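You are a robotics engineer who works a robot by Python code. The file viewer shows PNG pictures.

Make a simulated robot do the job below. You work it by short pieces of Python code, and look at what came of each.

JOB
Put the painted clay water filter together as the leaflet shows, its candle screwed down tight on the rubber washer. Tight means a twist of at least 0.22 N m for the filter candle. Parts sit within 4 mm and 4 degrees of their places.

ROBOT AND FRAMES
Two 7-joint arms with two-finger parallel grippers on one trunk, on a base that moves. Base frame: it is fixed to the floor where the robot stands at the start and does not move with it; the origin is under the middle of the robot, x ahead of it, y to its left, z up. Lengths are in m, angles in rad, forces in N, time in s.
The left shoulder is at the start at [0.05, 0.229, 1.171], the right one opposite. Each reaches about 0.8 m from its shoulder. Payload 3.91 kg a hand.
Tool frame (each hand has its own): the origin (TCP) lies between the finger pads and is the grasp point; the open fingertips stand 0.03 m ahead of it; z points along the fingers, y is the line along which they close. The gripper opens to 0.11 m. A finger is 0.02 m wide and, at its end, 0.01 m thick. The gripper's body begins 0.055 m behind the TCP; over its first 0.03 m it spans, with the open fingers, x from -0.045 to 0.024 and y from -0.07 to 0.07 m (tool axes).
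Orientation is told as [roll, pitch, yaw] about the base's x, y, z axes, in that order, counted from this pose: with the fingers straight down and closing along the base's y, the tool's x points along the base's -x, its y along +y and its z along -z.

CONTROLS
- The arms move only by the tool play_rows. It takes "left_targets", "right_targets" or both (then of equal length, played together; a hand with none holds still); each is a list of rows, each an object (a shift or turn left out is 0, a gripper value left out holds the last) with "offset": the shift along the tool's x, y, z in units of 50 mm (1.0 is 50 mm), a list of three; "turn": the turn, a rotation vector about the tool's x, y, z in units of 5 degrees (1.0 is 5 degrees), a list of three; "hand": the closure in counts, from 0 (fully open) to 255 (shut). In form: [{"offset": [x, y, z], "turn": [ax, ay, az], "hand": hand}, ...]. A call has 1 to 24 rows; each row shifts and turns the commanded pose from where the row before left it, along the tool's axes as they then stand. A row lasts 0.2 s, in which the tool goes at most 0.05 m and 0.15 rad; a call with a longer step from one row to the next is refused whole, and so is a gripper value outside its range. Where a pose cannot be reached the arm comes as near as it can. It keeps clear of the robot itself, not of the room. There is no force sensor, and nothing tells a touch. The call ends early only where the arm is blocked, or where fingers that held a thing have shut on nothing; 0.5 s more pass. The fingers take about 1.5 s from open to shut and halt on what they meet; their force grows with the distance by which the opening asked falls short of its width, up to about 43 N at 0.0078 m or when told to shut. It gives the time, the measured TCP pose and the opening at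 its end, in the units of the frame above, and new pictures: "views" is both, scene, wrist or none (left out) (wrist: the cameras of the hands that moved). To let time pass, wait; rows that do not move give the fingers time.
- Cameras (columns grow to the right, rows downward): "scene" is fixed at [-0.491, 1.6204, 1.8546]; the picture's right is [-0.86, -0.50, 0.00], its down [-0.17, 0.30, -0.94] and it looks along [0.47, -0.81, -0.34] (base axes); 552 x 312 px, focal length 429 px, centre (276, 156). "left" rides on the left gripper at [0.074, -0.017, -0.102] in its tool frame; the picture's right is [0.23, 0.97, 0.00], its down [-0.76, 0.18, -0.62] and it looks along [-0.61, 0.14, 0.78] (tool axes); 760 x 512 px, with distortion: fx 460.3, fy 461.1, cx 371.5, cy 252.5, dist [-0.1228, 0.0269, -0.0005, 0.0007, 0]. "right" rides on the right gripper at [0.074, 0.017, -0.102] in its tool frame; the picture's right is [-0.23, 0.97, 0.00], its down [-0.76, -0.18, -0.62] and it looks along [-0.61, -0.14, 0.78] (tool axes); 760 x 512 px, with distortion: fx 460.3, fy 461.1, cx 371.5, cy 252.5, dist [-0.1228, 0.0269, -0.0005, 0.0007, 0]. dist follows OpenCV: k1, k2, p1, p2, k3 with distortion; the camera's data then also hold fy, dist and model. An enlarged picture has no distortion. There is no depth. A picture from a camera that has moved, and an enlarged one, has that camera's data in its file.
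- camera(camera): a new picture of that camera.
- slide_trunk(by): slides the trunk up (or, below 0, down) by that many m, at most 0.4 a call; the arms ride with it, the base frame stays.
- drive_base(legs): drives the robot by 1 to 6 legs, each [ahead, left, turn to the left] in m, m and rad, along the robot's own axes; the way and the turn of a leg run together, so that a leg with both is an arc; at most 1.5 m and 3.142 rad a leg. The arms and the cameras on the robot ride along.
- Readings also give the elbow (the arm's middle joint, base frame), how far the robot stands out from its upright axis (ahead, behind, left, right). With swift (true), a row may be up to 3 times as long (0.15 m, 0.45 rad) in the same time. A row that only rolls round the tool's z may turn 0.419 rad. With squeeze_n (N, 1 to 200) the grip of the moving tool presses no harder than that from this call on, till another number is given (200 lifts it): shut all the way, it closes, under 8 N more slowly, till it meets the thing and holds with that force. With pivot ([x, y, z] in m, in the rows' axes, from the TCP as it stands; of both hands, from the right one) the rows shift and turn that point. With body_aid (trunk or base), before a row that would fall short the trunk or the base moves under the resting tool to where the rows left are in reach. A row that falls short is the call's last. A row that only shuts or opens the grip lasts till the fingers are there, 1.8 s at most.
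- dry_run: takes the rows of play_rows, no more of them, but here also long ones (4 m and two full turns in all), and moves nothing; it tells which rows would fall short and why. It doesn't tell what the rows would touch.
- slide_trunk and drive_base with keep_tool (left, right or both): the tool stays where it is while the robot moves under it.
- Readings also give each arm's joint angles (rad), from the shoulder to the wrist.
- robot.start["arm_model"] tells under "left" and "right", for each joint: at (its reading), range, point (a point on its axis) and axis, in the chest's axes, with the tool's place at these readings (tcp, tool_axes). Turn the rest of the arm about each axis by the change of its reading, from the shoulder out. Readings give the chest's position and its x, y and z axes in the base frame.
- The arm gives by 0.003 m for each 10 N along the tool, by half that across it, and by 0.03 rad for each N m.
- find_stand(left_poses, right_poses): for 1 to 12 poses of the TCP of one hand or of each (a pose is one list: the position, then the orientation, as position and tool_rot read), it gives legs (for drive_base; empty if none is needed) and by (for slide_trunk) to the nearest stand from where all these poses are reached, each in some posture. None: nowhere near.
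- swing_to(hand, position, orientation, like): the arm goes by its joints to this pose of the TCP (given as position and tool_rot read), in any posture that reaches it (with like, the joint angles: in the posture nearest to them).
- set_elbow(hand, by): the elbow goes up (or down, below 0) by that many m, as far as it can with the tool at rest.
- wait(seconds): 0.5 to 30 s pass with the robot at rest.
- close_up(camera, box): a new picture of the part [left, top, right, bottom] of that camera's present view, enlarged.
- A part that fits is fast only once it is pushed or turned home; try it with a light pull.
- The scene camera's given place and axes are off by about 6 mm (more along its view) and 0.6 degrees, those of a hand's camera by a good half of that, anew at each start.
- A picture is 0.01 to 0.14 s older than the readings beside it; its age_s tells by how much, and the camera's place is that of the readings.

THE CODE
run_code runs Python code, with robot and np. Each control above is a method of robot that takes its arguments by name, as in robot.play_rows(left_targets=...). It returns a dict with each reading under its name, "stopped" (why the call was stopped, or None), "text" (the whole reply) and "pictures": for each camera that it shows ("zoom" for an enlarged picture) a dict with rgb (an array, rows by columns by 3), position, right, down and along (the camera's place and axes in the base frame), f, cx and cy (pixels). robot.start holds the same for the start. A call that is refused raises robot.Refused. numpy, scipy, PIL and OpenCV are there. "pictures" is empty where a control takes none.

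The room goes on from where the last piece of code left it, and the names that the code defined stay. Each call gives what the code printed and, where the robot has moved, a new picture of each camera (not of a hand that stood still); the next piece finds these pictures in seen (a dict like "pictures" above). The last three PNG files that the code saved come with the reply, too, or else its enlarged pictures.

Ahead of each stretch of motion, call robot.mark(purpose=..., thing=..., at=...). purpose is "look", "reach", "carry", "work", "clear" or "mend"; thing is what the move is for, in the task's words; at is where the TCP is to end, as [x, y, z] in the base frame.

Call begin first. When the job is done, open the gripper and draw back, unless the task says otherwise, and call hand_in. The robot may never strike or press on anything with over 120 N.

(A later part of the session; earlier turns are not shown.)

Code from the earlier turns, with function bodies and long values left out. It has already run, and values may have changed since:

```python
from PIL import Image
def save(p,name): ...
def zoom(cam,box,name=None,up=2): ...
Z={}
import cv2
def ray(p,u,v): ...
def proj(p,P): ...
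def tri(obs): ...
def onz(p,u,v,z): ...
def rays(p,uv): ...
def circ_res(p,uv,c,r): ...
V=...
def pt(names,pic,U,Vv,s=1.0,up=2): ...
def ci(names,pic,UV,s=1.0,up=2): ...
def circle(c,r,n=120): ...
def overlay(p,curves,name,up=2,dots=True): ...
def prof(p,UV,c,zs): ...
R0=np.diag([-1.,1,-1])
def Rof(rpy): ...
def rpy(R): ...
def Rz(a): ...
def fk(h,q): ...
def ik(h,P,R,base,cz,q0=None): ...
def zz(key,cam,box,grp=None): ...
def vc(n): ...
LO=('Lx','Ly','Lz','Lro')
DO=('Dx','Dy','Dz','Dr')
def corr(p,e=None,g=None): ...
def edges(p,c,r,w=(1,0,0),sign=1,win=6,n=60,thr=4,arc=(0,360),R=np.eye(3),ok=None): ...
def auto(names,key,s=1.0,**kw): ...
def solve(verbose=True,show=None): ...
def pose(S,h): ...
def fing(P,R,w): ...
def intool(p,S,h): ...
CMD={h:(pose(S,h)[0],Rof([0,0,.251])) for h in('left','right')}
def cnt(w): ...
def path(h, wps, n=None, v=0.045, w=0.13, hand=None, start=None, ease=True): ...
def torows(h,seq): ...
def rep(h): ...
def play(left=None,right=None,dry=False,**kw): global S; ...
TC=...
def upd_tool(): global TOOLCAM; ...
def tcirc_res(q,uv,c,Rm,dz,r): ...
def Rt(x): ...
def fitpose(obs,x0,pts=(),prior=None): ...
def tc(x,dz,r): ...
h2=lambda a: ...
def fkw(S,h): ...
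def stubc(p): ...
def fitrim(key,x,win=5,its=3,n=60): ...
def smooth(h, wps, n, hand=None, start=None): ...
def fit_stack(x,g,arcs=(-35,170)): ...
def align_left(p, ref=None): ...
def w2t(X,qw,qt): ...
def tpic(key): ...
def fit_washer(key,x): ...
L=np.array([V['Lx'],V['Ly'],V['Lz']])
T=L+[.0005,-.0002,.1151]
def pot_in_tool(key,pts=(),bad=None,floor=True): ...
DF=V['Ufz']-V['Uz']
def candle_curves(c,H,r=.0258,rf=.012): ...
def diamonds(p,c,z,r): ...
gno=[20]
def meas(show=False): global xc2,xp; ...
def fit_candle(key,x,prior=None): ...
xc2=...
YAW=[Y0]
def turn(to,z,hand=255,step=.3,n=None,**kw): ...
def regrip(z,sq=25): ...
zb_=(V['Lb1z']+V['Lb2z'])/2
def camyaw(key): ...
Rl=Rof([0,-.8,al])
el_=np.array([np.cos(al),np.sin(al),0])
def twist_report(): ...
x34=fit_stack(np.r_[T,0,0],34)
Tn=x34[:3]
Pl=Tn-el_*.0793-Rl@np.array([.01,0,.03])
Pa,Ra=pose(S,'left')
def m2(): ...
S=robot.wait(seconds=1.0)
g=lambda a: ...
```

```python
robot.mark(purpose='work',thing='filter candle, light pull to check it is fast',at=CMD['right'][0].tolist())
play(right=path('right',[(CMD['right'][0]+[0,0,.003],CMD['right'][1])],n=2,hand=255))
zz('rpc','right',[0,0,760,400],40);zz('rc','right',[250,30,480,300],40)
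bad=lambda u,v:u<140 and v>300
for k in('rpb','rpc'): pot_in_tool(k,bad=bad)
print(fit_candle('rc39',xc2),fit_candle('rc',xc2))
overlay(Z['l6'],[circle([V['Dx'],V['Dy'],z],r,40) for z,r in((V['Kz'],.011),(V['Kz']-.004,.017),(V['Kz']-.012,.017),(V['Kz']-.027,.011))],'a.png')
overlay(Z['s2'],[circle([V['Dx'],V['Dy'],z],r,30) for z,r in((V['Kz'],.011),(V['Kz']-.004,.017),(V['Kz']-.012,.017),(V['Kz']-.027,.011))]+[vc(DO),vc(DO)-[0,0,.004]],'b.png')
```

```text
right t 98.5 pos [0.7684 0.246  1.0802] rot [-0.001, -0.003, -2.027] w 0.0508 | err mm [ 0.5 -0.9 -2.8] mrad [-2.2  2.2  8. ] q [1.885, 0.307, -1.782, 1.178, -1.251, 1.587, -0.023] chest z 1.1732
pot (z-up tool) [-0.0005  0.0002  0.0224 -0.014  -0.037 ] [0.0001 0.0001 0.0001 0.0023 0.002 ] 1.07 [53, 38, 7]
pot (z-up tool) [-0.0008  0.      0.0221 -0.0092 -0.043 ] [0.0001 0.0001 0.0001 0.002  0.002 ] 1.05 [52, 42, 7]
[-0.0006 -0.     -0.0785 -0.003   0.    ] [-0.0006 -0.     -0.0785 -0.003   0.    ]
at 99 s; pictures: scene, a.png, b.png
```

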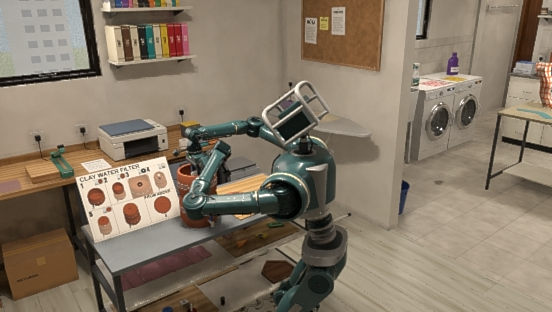

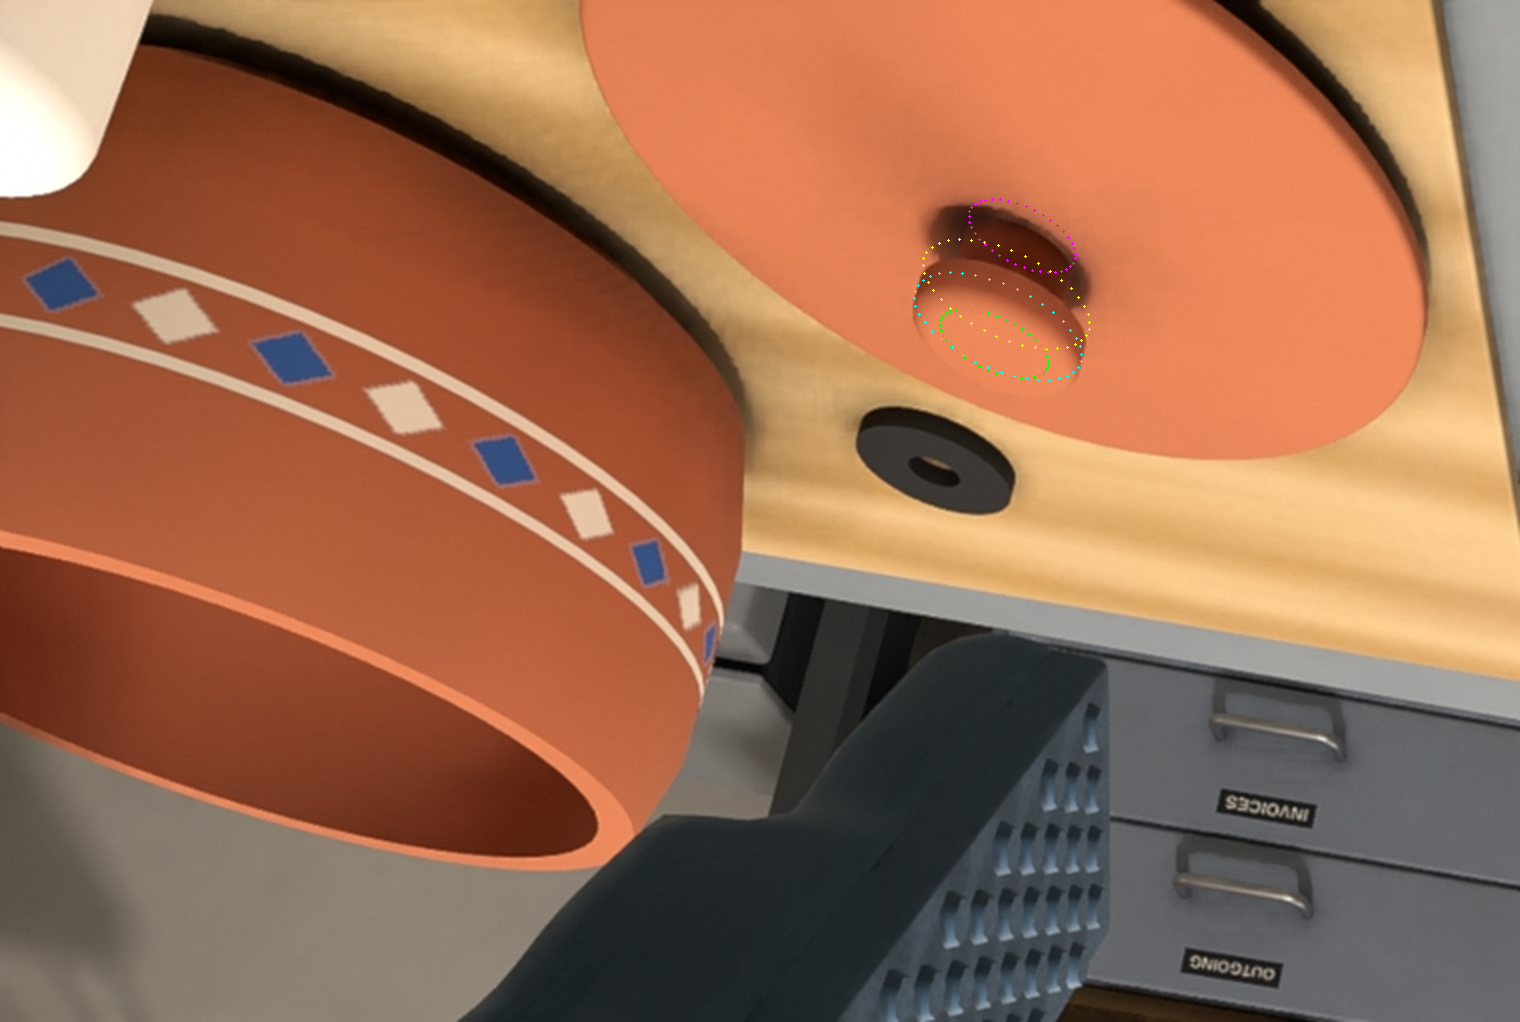

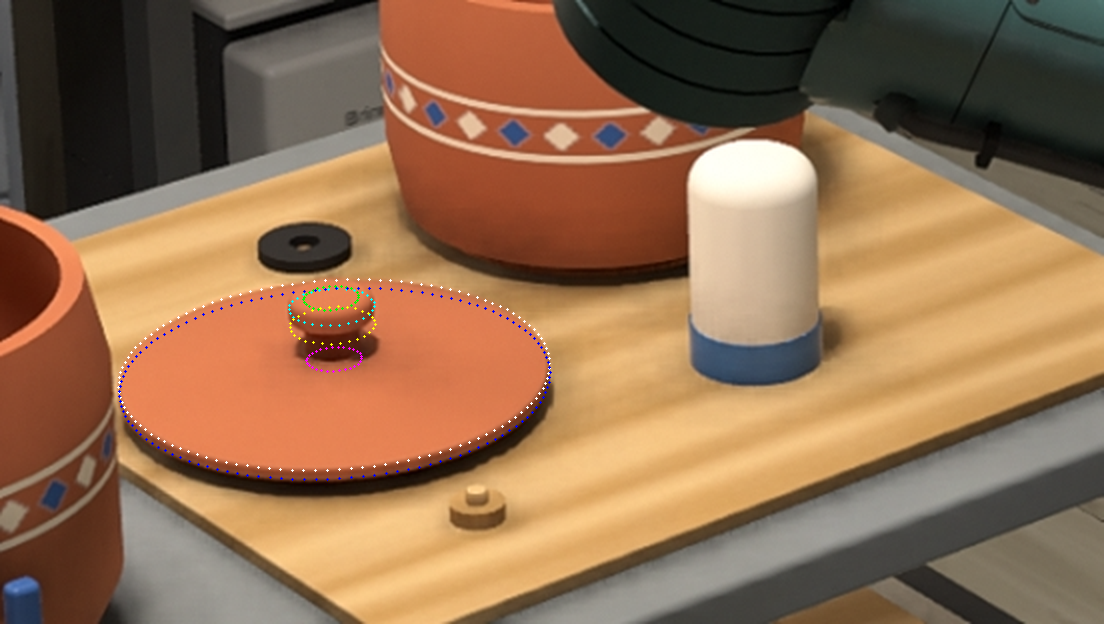

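```python
P,Rd=CMD['right'];Po=np.array([.53,.30,1.13]);Ro=Rof([0,-.7,-.45])
robot.mark(purpose='clear',thing='filter candle and upper pot',at=[P[0],P[1],1.15])
play(right=[(P+[0,0,-.002],Rd,cnt(.064))]*3)
sl=path('left',[(Pl+[-.003,.001,.01],Rl),(Pl+[-.05,.012,.014],Rl),(Po,Ro)],n=8,hand=0);sl[0]=(Pl+[0,0,.005],Rl,cnt(.013));sl[1]=sl[1][:2]+(cnt(.013),)
play(right=path('right',[([P[0],P[1],1.15],Rd)],n=8,hand=cnt(.064)),left=sl);S41=S
zz('r41','right',[0,0,760,400],41);Image.fromarray(Z['r41']['rgb']).save('b.png')
D=np.array([V['Dx'],V['Dy'],V['zb']])
robot.mark(purpose='reach',thing='lid',at=[D[0],D[1],.904])
play(right=path('right',[([.765,.21,1.157],Rd),([.752,.10,1.145],Rd),([D[0]+.002,.014,1.05],Rd),([D[0],D[1],.95],Rd)],hand=cnt(.056)));S42=S
zz('r42','right',[60,0,680,345],42);TC['right'].append(intool(Z['r42'],S,'right'))
overlay(Z['r42'],[vc(DO),circle([D[0],D[1],.888],.017,40)],'a.png')
```

```text
right t 99.8 pos [0.7669 0.2469 1.0822] rot [0.0, -0.003, -2.038] w 0.0637 | err mm [-1.   0.   1.2] mrad [-2.7  1.3 -3. ] q [1.885, 0.305, -1.782, 1.175, -1.251, 1.588, -0.014] chest z 1.1719
left t 101.9 pos [0.5299 0.2998 1.1292] rot [0.004, -0.7, -0.454] w 0.1099 | err mm [-0.1 -0.2 -0.8] mrad [ 2.8 -1.3 -1.4] q [1.452, 0.473, -1.023, 2.421, -1.929, 1.702, -2.049] chest z 1.1764
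right t 101.9 pos [0.7682 0.2461 1.1511] rot [0.001, -0.002, -2.035] w 0.0637 | err mm [ 0.3 -0.8  1.1] mrad [-2.2  0.   0. ] q [1.981, 0.26, -1.747, 1.058, -1.194, 1.712, -0.068] chest z 1.1764
right t 105.0 pos [0.7352 0.0029 0.9531] rot [0.003, -0.001, -2.035] w 0.0562 | err mm [-0.8  0.7  3.1] mrad [-2.2 -2.2  0. ] q [1.782, 1.052, -1.951, 1.751, -1.503, 1.361, -0.183] chest z 1.1763
at 105 s; pictures: scene, right, left, b.png, a.png
```

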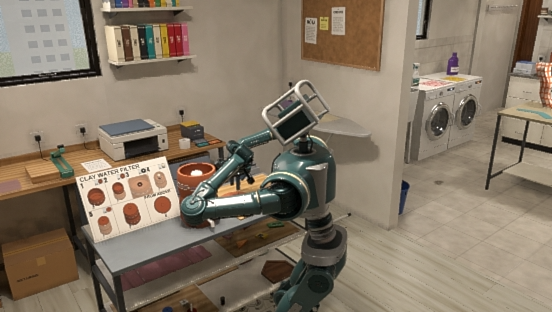

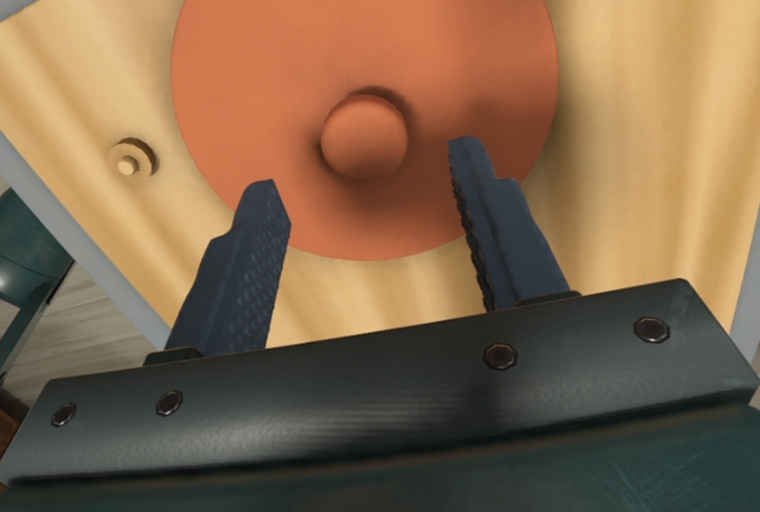

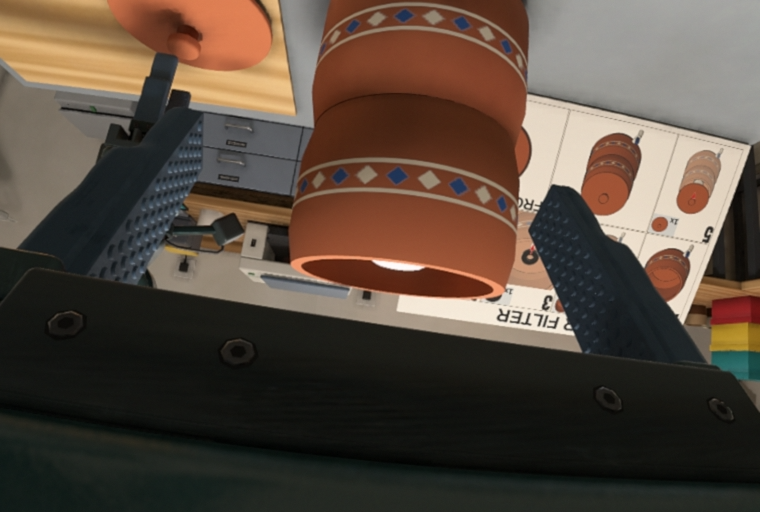

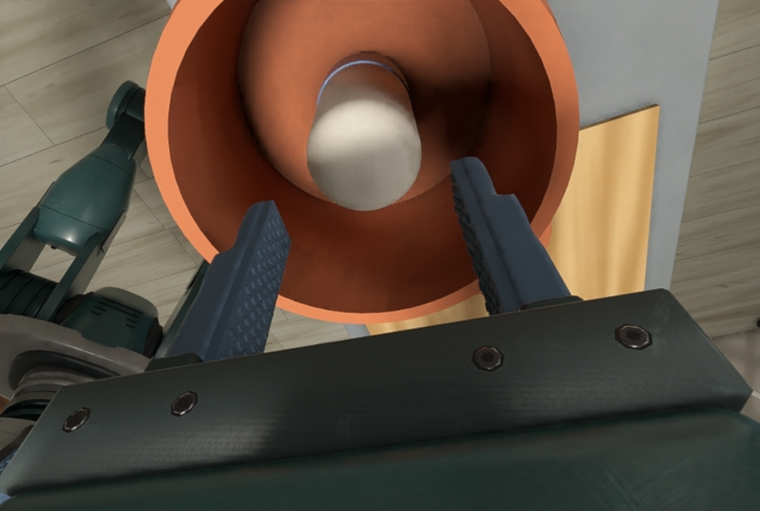

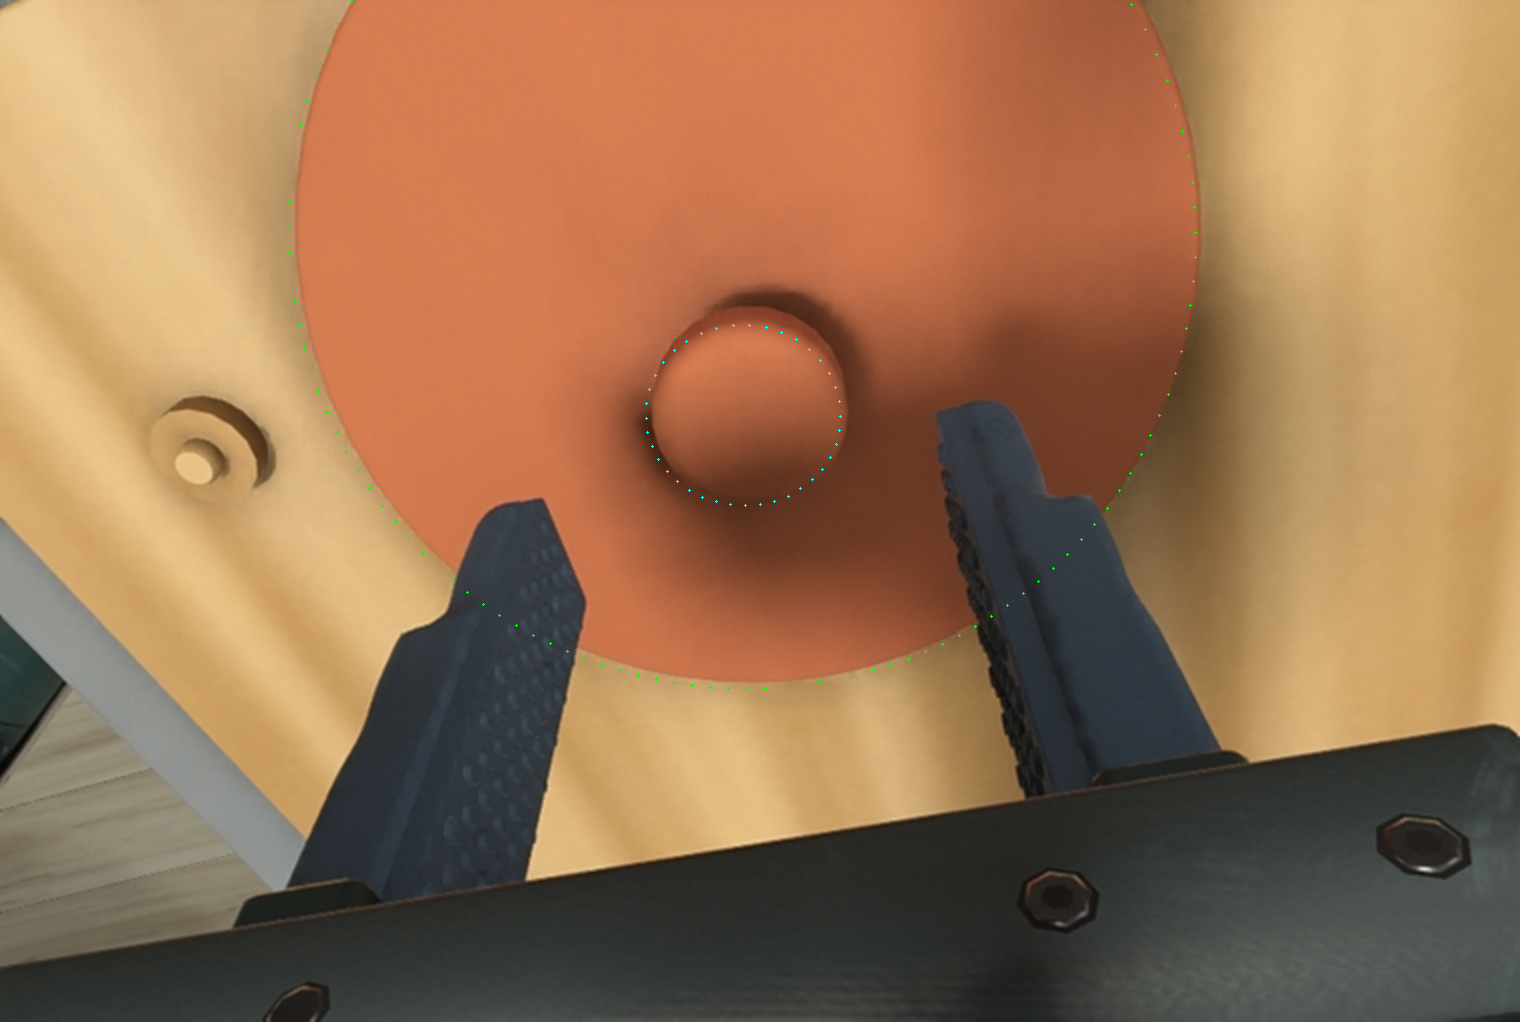

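```python
T=Tn.copy()
xp=pot_in_tool('r41');xk=fit_candle('r41',np.r_[xp[:3]+[0,0,-.1003],0,0]);print('candle rel. floor',xk[:3]-xp[:3]-Rt(xp)[:,2]*DF)
def lid_in_tool(key,x):
    Z['d']=tpic(key)
    for win in(8,4,3):
        o=[('d',edges(Z['d'],x[:3],V['Dr'],w=(1,-1.3,0),sign=-1,win=win,R=Rt(x),n=144,thr=3),0,V['Dr'],.5)]
        x,sd,m=fitpose(o,np.r_[x[:3],0,0],prior=[.01]*3+[.002]*2)
    print('lid (z-up tool)',x,sd,round(m,2),len(o[0][1]));return x
xd=lid_in_tool('r42',np.array([0,0,V['Dz']-.952,0,0]))
Gd=np.r_[(CMD['right'][0]+Rz(YAW[0])@xd[:3])[:2],.9035];print(Gd)
assert np.linalg.norm(Gd[:2]-D[:2])<.003
play(right=path('right',[(Gd,Rd)],n=4,hand=cnt(.048))+[(Gd,Rd,255)]*3,squeeze_n=200);S43=S
zz('r43','right',[60,0,680,345],43);xd=lid_in_tool('r43',np.array([0,0,xd[2]+.0465,0,0]))
Image.fromarray(Z['r43']['rgb']).save('a.png')
```

```text
pot (z-up tool) [ 0.0005 -0.0008 -0.0487 -0.0005  0.0023] [0.0001 0.     0.0001 0.0013 0.0014] 0.05 [95, 73, 31]
candle rel. floor [0.0005 0.0001 0.0052]
lid (z-up tool) [ 0.0004 -0.0003 -0.0949 -0.0015 -0.0003] [0.0001 0.0001 0.0001 0.0022 0.0017] 0.02 87
[0.7355 0.0019 0.9035]
right t 107.3 pos [0.7356 0.0013 0.9063] rot [0.003, -0.001, -2.035] w 0.0329 | err mm [ 0.1 -0.6  2.8] mrad [-2.2 -2.2  0. ] q [1.682, 1.033, -1.974, 1.724, -1.562, 1.26, -0.176] chest z 1.1763
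lid (z-up tool) [-0.0003 -0.0002 -0.0478 -0.0019 -0.0007] [0.0001 0.0001 0.     0.0014 0.0015] 0.03 88
at 107 s; pictures: scene, right, a.png
```

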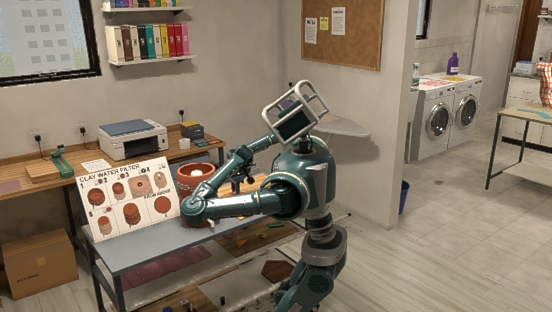

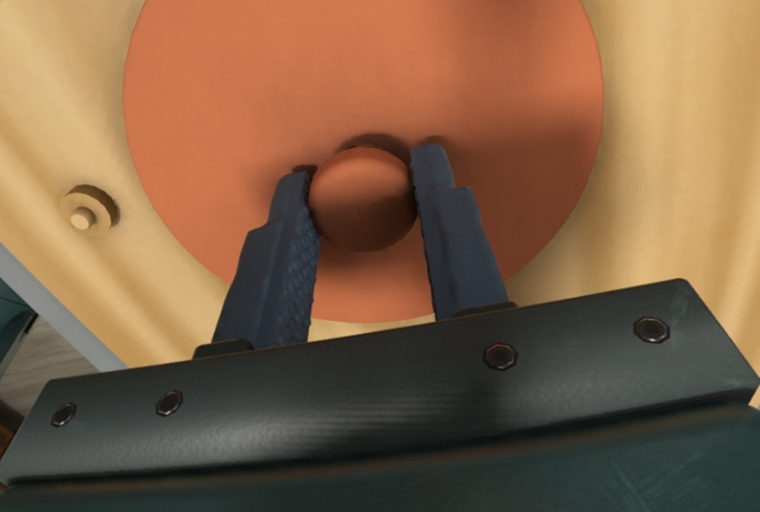

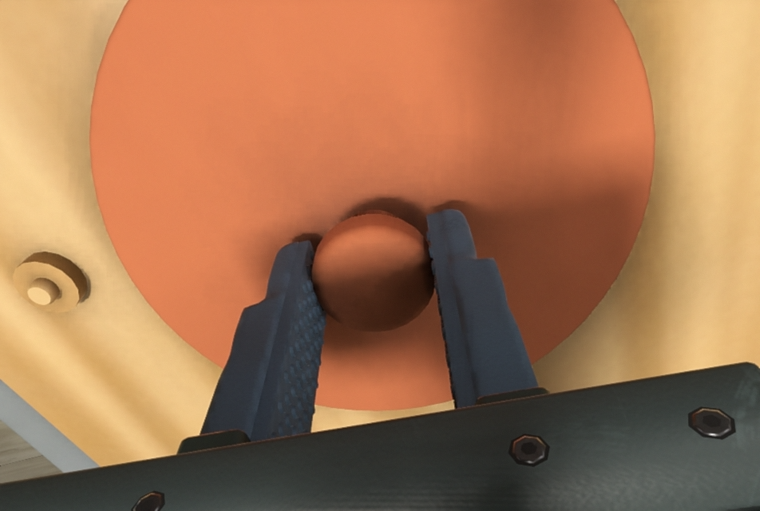

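```python
Hd=np.array([.7682,.2467,1.175])
robot.mark(purpose='carry',thing='lid',at=[Hd[0],Hd[1],1.155])
play(right=smooth('right',[(Gd+[0,0,.02],Rd)],5,hand=255))
zz('r44','right',[60,0,680,345],44);xd2=lid_in_tool('r44',xd)
if np.linalg.norm(xd2[:3]-xd[:3])<.001 and S['right_grip_width']>.031:
    play(right=smooth('right',[([.738,.012,1.06],Rd),([.743,.05,1.17],Rd),([.755,.14,1.187],Rd),(Hd,Rd)],22,hand=255));S45=S
    zz('r45','right',[60,0,680,345],45);xd2=lid_in_tool('r45',xd)
    zz('lS','left',[240,40,580,340],45);zz('sS','scene',[160,145,240,205]);align_left(Z['lS'])
    Pa,Ra=pose(S,'right');cl=Pa+Ra@R0@xd2[:3];print(cl)
    overlay(Z['lS'],[circle(T,V['Uro']),circle(cl,V['Dr']),vc(LO)],'a.png');overlay(Z['sS'],[circle(T,V['Uro']),circle(cl,V['Dr'])],'b.png')
```

```text
right t 108.7 pos [0.7353 0.0018 0.9265] rot [0.001, -0.001, -2.033] w 0.0329 | err mm [-0.2 -0.1  3. ] mrad [-1.3 -0.4  2. ] q [1.716, 1.045, -1.953, 1.738, -1.541, 1.309, -0.18] chest z 1.1763
lid (z-up tool) [-0.0003 -0.0002 -0.0478 -0.0017 -0.001 ] [0.0001 0.0001 0.0001 0.0014 0.0016] 0.04 88
right t 113.4 pos [0.7679 0.2471 1.178 ] rot [0.001, -0.002, -2.033] w 0.0329 | err mm [-0.3  0.4  3. ] mrad [-2.2 -0.   2. ] q [2.011, 0.239, -1.726, 1.0, -1.185, 1.763, -0.089] chest z 1.1765
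lid (z-up tool) [-0.0003 -0.0002 -0.0476 -0.0051  0.0001] [0.0001 0.0001 0.0001 0.0017 0.0015] 0.47 89
bg shift [[ 0.2   1.72]
 [ 0.01 -0.54]]
[0.7679 0.2473 1.1304]
at 113 s; pictures: scene, right, a.png, b.png
```

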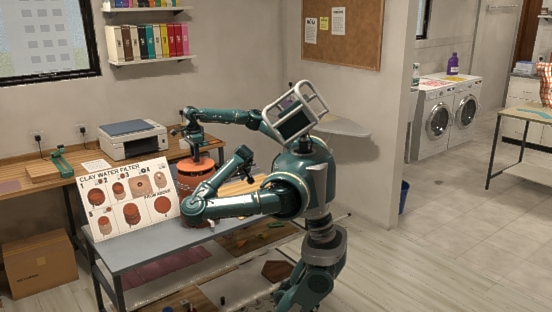

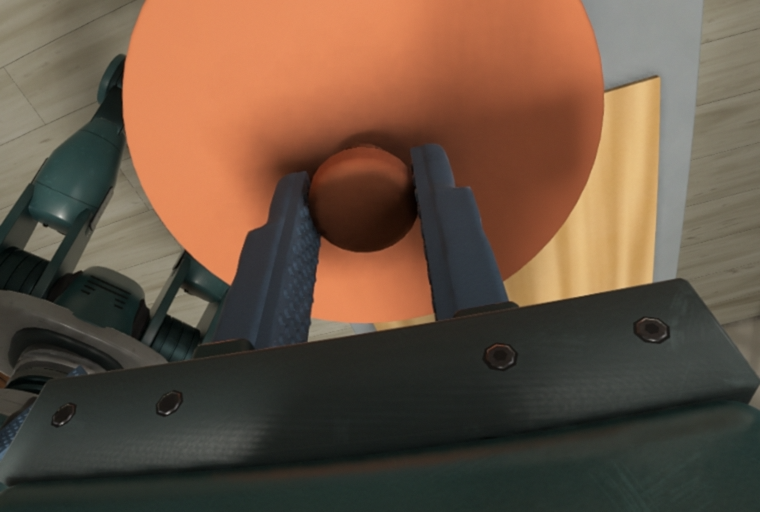

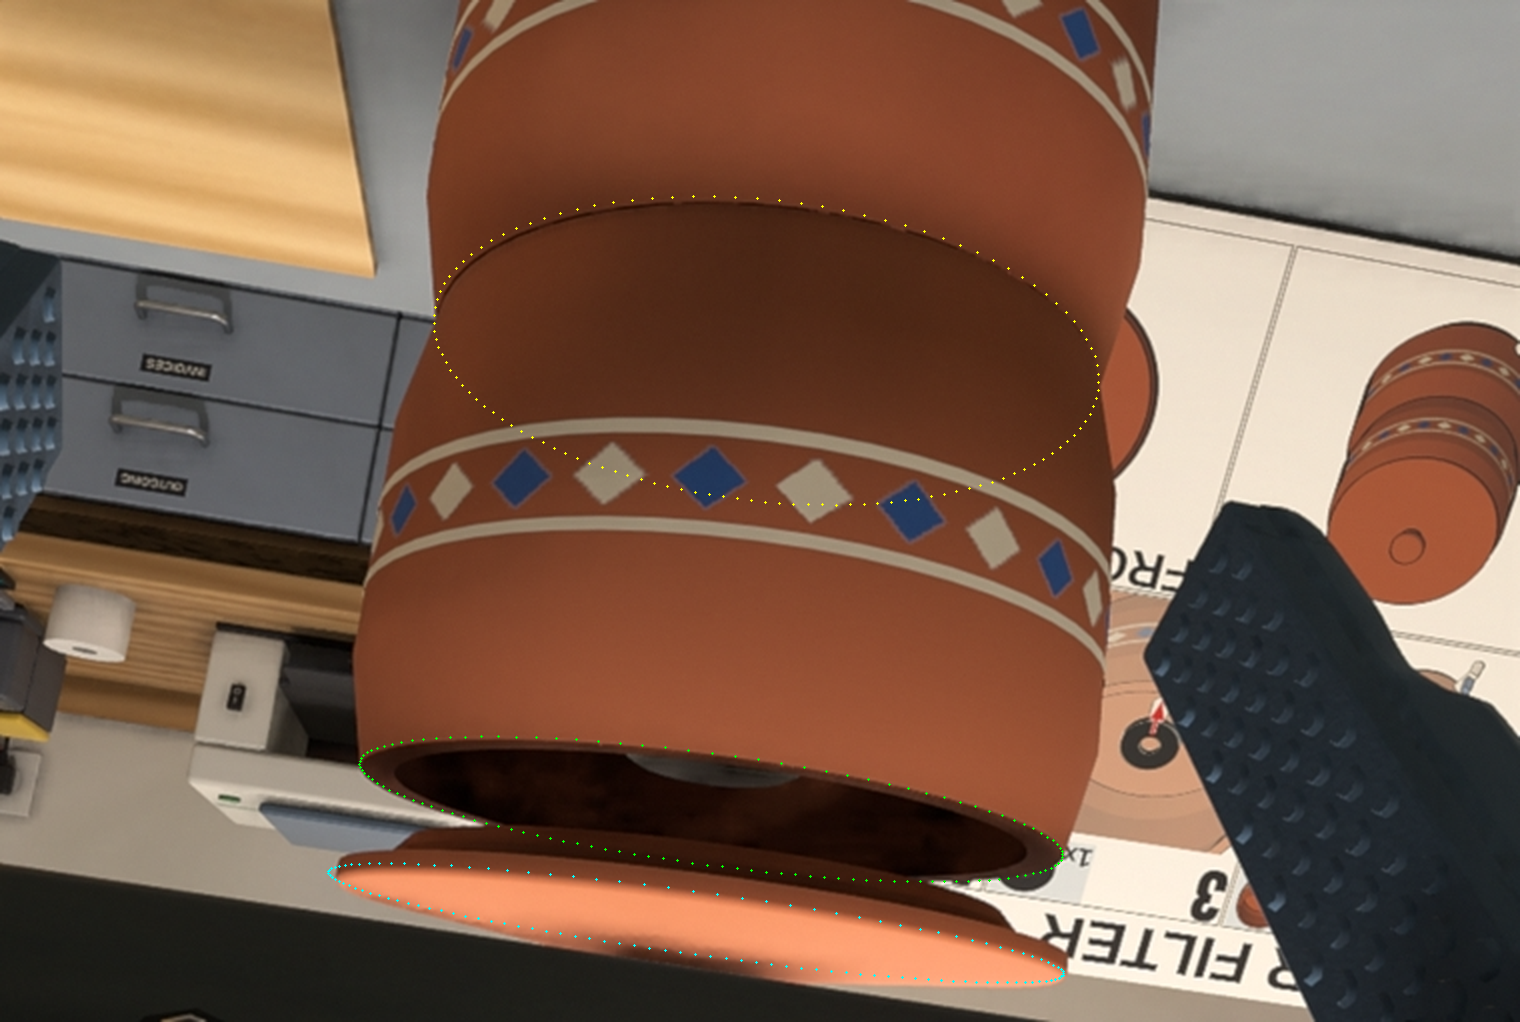

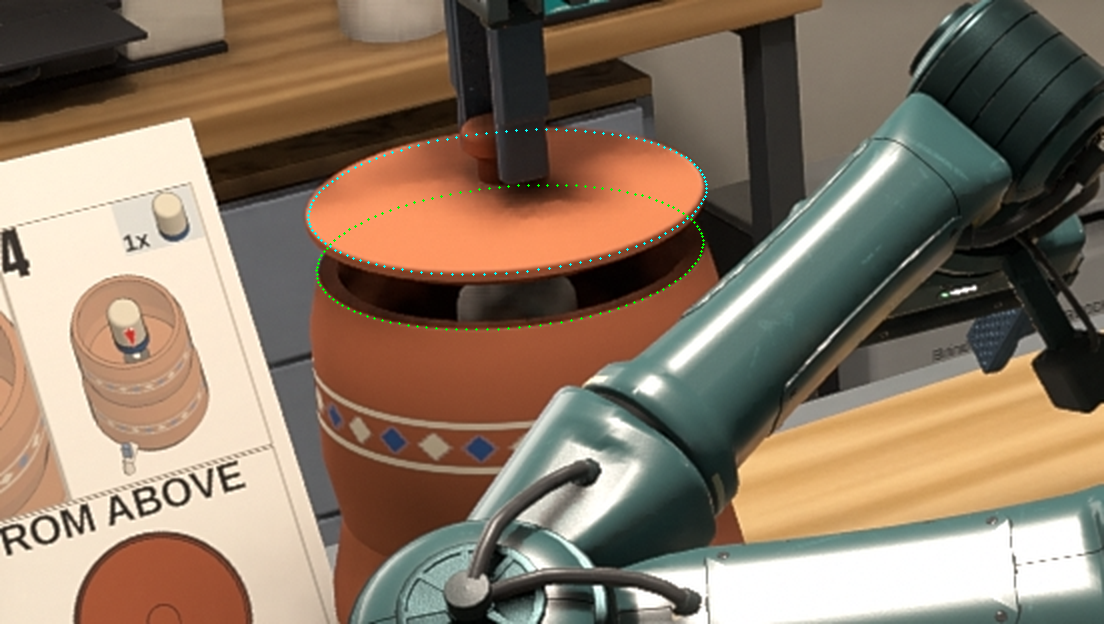

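```python
zz('sA','scene',[170,152,222,181]);zz('lA','left',[275,245,401,315],45);zz('lB','left',[410,265,536,335],45)
for k,n in(('sA','a.png'),('lA','b.png'),('lB','c.png')): overlay(Z[k],[],n)
```

```text
at 113 s; pictures: a.png, b.png, c.png
```

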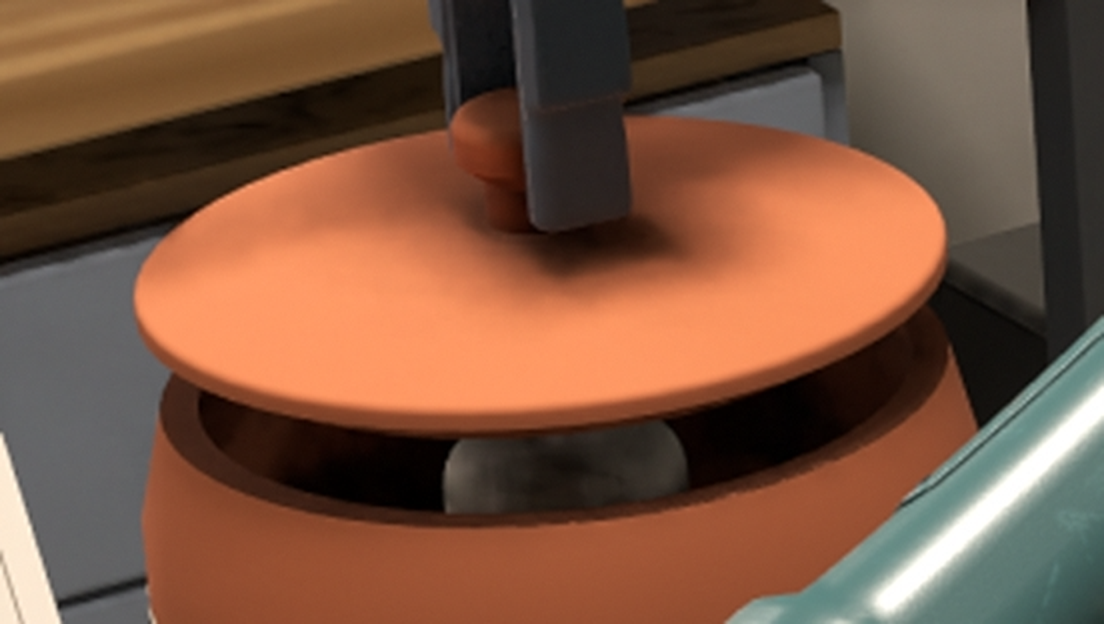

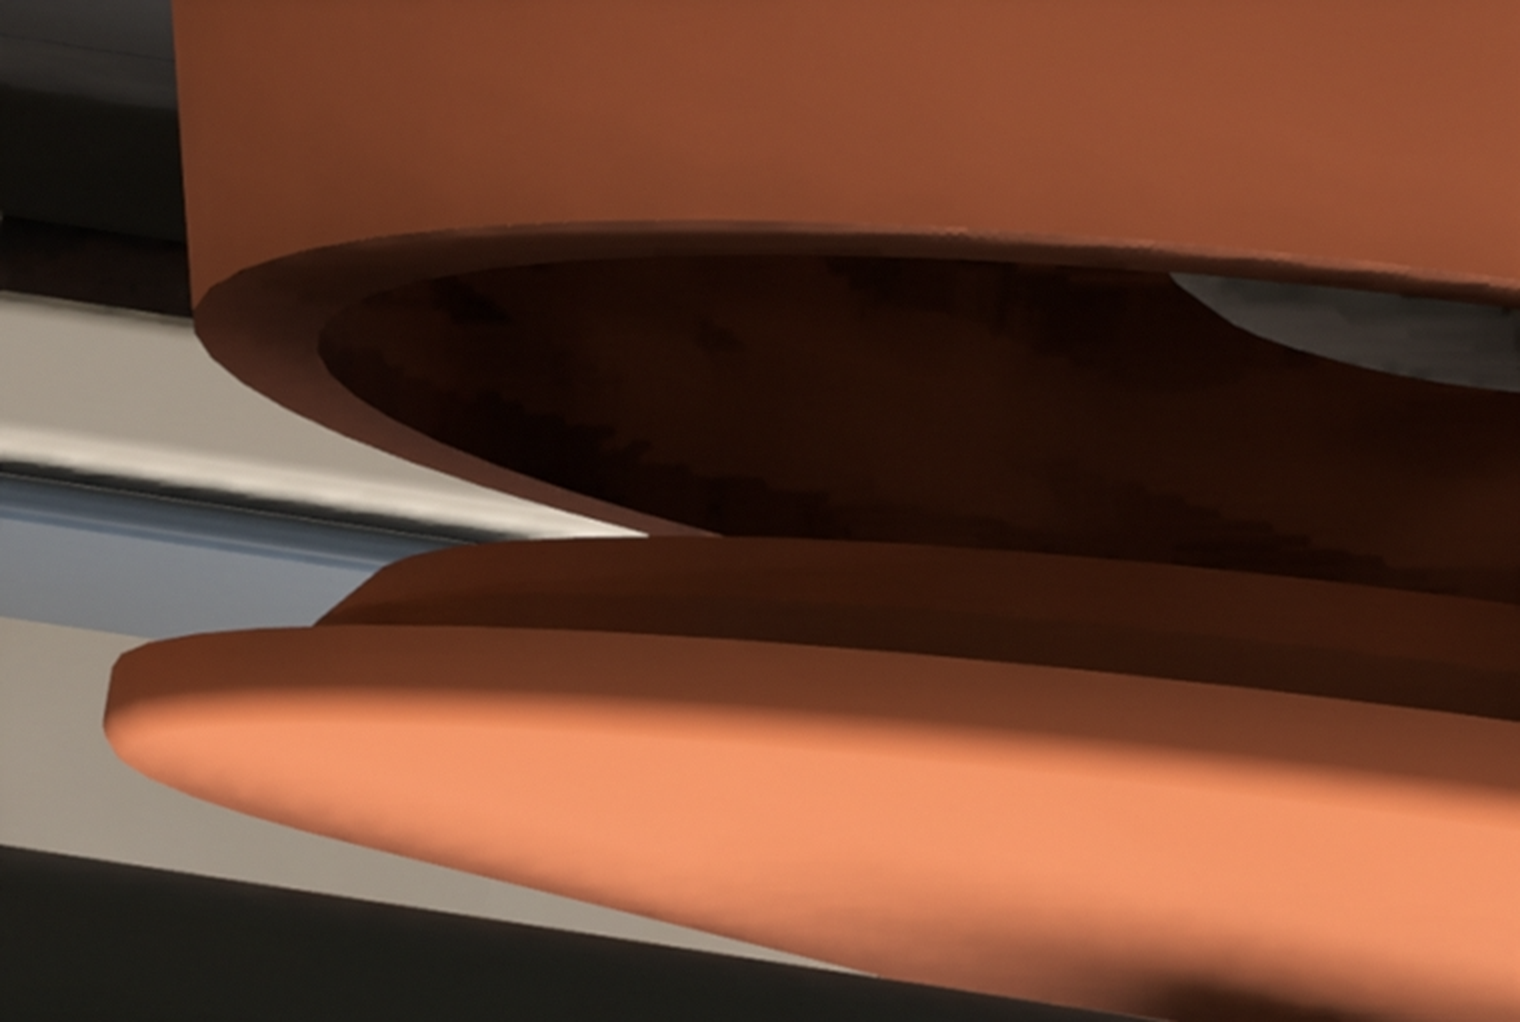

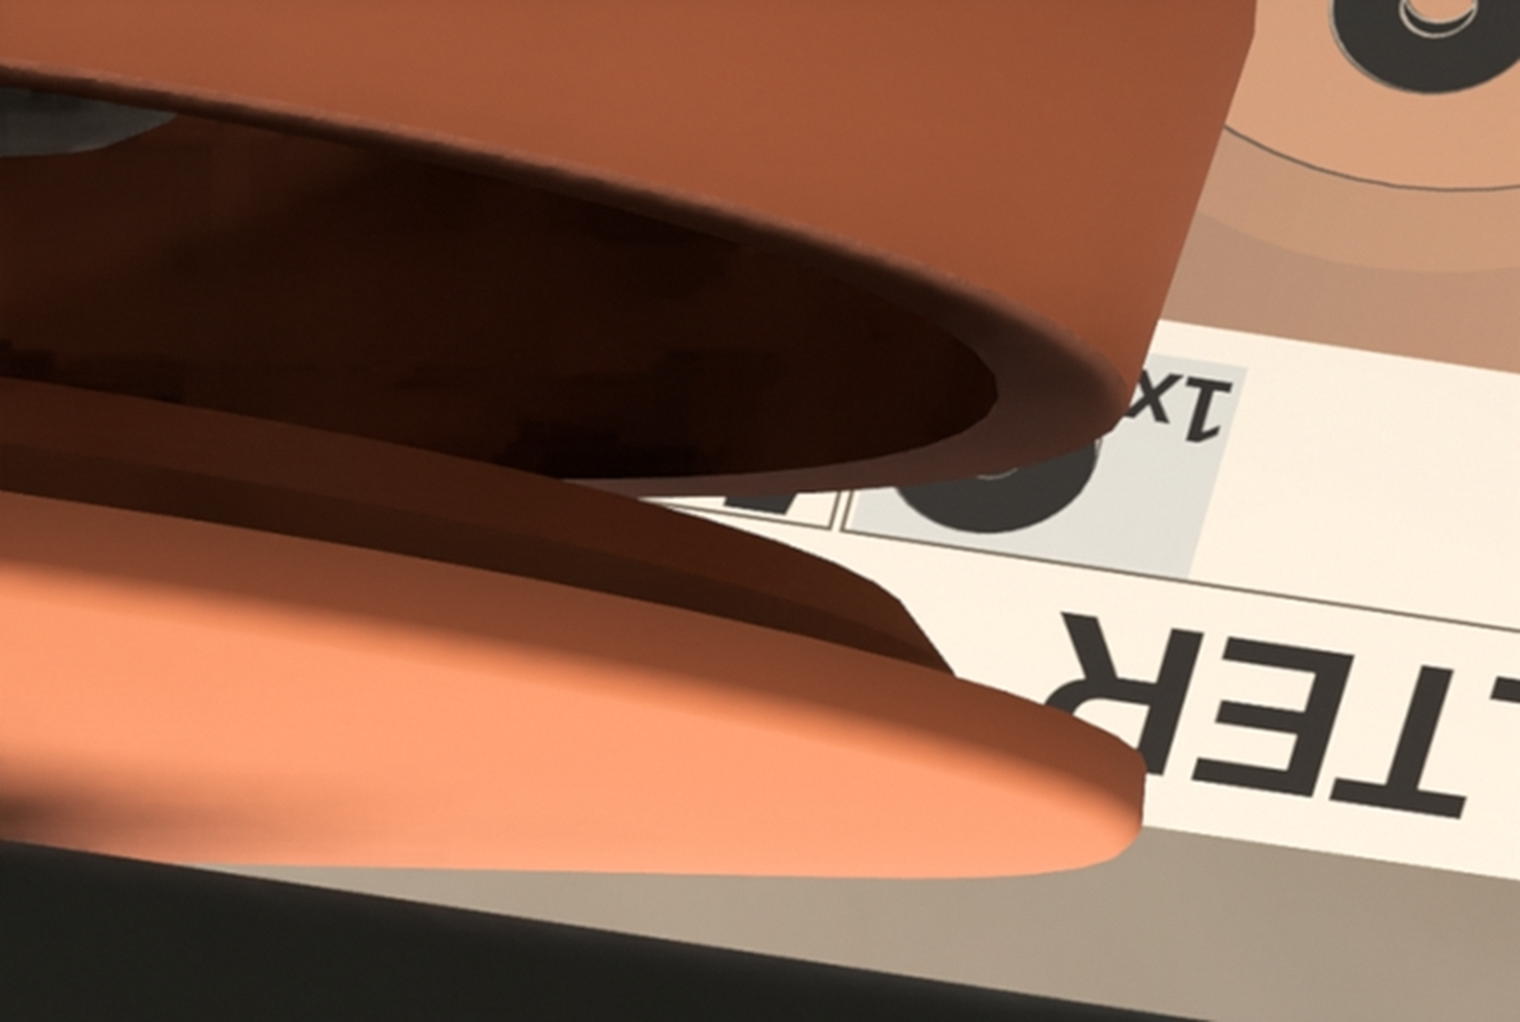

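```python
def azi(k,U_,V_):
    d=rays(corr(Z[k]),[U_/2,V_/2])[0];return np.arctan2(d[1],d[0])
rows_=[];b=[]
for o,lid,rim in((corr(Z['lA'])['position'],[azi('lA',105,712),azi('lB',1143,820)],[azi('lA',194,322),azi('lB',1130,402)]),(corr(Z['sA'])['position'],[azi('sA',135,304),azi('sA',946,240)],[azi('sA',160,413),azi('sA',949,347)])):
    dist=np.linalg.norm(T[:2]-o[:2]);a=np.mean(rim);rows_.append([-np.sin(a),np.cos(a)]);b.append((np.mean(lid)-a)*dist)
    print('lateral mm',b[-1]*1000,'radii',dist*np.sin(abs(lid[0]-lid[1])/2),dist*np.sin(abs(rim[0]-rim[1])/2))
# blend with the estimate from the hand camera
M=np.vstack([np.array(rows_)/.0003,np.eye(2)/.001]);y=np.r_[np.array(b)/.0003,np.array([.0012,.0003])/.001]
print(np.linalg.solve(rows_,b));dd=np.linalg.lstsq(M,y,rcond=None)[0];print(dd)
assert np.linalg.norm(dd)<.003
Pd=np.r_[Hd[:2]-dd,Hd[2]-.0235]
play(right=smooth('right',[(Pd+[0,0,.012],Rd),(Pd,Rd)],6,hand=255));S46=S
zz('lS','left',[240,40,580,340],46);zz('sA','scene',[170,152,222,181]);overlay(Z['lS'],[],'a.png');overlay(Z['sA'],[],'b.png')
```

```text
lateral mm 0.7037725247702502 radii 0.08610260574554654 0.08415560170392322
lateral mm 1.0300942390768175 radii 0.0859567471167773 0.08405596693240638
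[0.0009 0.0005]
[0.001  0.0004]
right t 114.8 pos [0.7674 0.2455 1.1552] rot [0.003, -0.001, -2.035] w 0.0329 | err mm [ 0.2 -0.8  3.7] mrad [-2.2 -2.2  0. ] q [1.979, 0.265, -1.735, 1.065, -1.203, 1.717, -0.061] chest z 1.1765
at 115 s; pictures: scene, right, a.png, b.png
```

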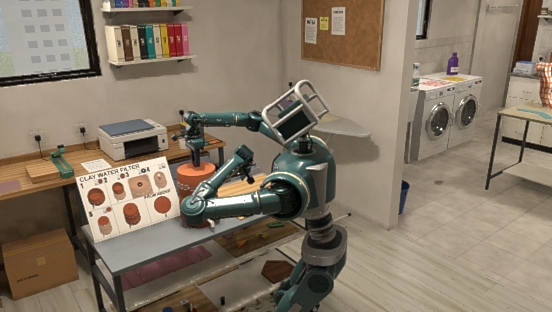

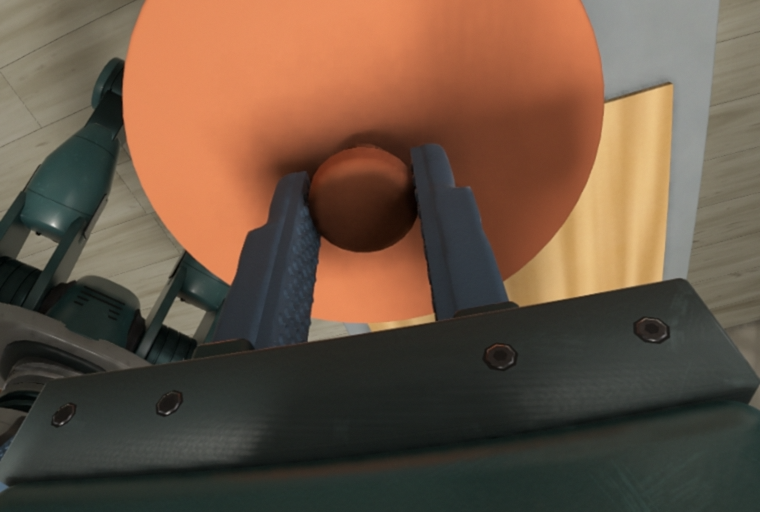

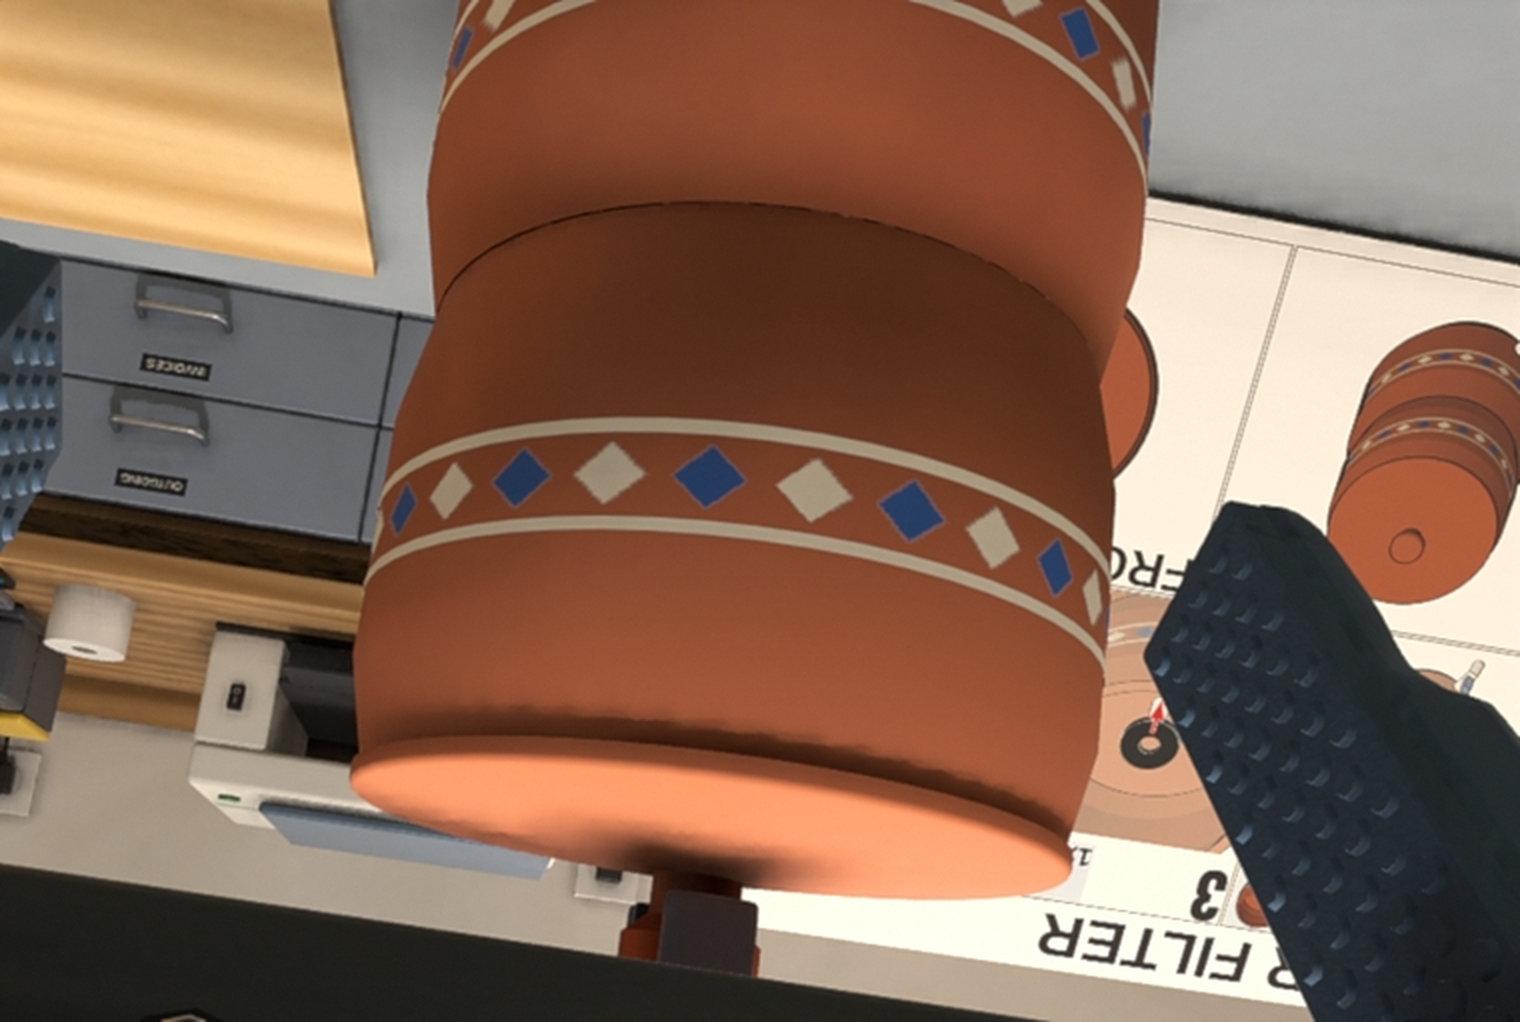

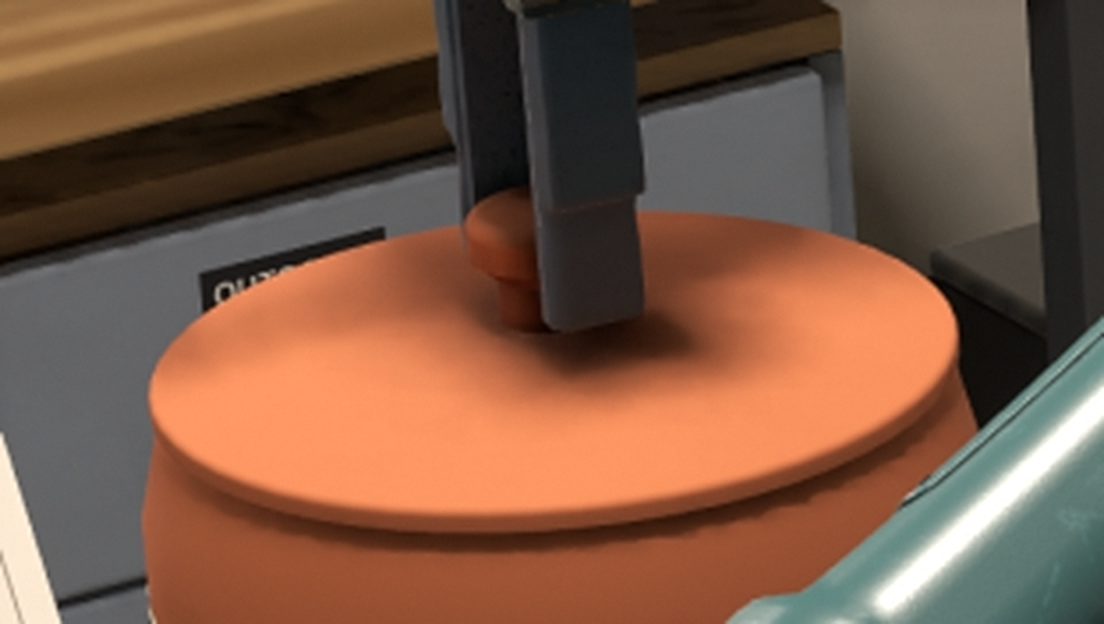

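```python
E=np.array([.68,.05,1.19])
robot.mark(purpose='clear',thing='lid',at=E.tolist())
seq=[(Pd+[0,0,-.0005],Rd,cnt(.056))]*3+path('right',[(Pd+[0,0,.034],Rd),(Pd+[-.025,-.055,.048],Rd),(E,Rd)],v=.035,hand=0)
play(right=seq)
zz('lS','left',[240,40,580,340],47);align_left(Z['lS']);zz('sA','scene',[170,152,222,181]);zz('sF','scene',[70,130,320,270]);zz('lF','left',[290,0,560,195],47)
x=np.r_[T+[0,0,.004],0,0]
for win in(4,3,2):
    o=[('sA',edges(Z['sA'],x[:3],V['Dr'],w=(1,0,-.5),sign=-1,win=win,R=Rt(x),arc=(-135,40)),0,V['Dr'],.6),('lS',edges(Z['lS'],x[:3],V['Dr'],w=(1,0,-1),sign=-1,win=win,R=Rt(x),arc=(-115,-55),n=20),0,V['Dr'],.6),('lS',edges(Z['lS'],x[:3],V['Dr'],w=(1,0,-1),sign=-1,win=win,R=Rt(x),arc=(25,85),n=20),0,V['Dr'],.6)]
    x,sd,m=fitpose(o,x)
print('lid rel upper rim',x[:3]-T,'rel lower',x[:3]-L,'tilt deg',np.degrees(x[3:]),m)
print('lower pot pattern',diamonds(Z['lF'],L,zb_,.0935))
overlay(Z['sF'],[],'a.png');overlay(Z['lS'],[],'b.png',up=1)
```

```text
right t 118.0 pos [0.6791 0.05   1.1915] rot [0.002, 0.0, -2.034] w 0.1099 | err mm [-0.9 -0.   1.5] mrad [-0.9 -1.8  1. ] q [2.182, 0.929, -1.703, 1.749, -1.143, 1.857, 0.002] chest z 1.1761
bg shift [[ 0.59  1.63]
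 [ 0.05 -0.63]]
lid rel upper rim [-0.003   0.0021  0.0048] rel lower [-0.001   0.0025  0.1199] tilt deg [-0.7125 -0.5609] 0.3893301897470131
lower pot pattern [126.83 151.46 176.61 201.79]
at 118 s; pictures: scene, right, a.png, b.png
```

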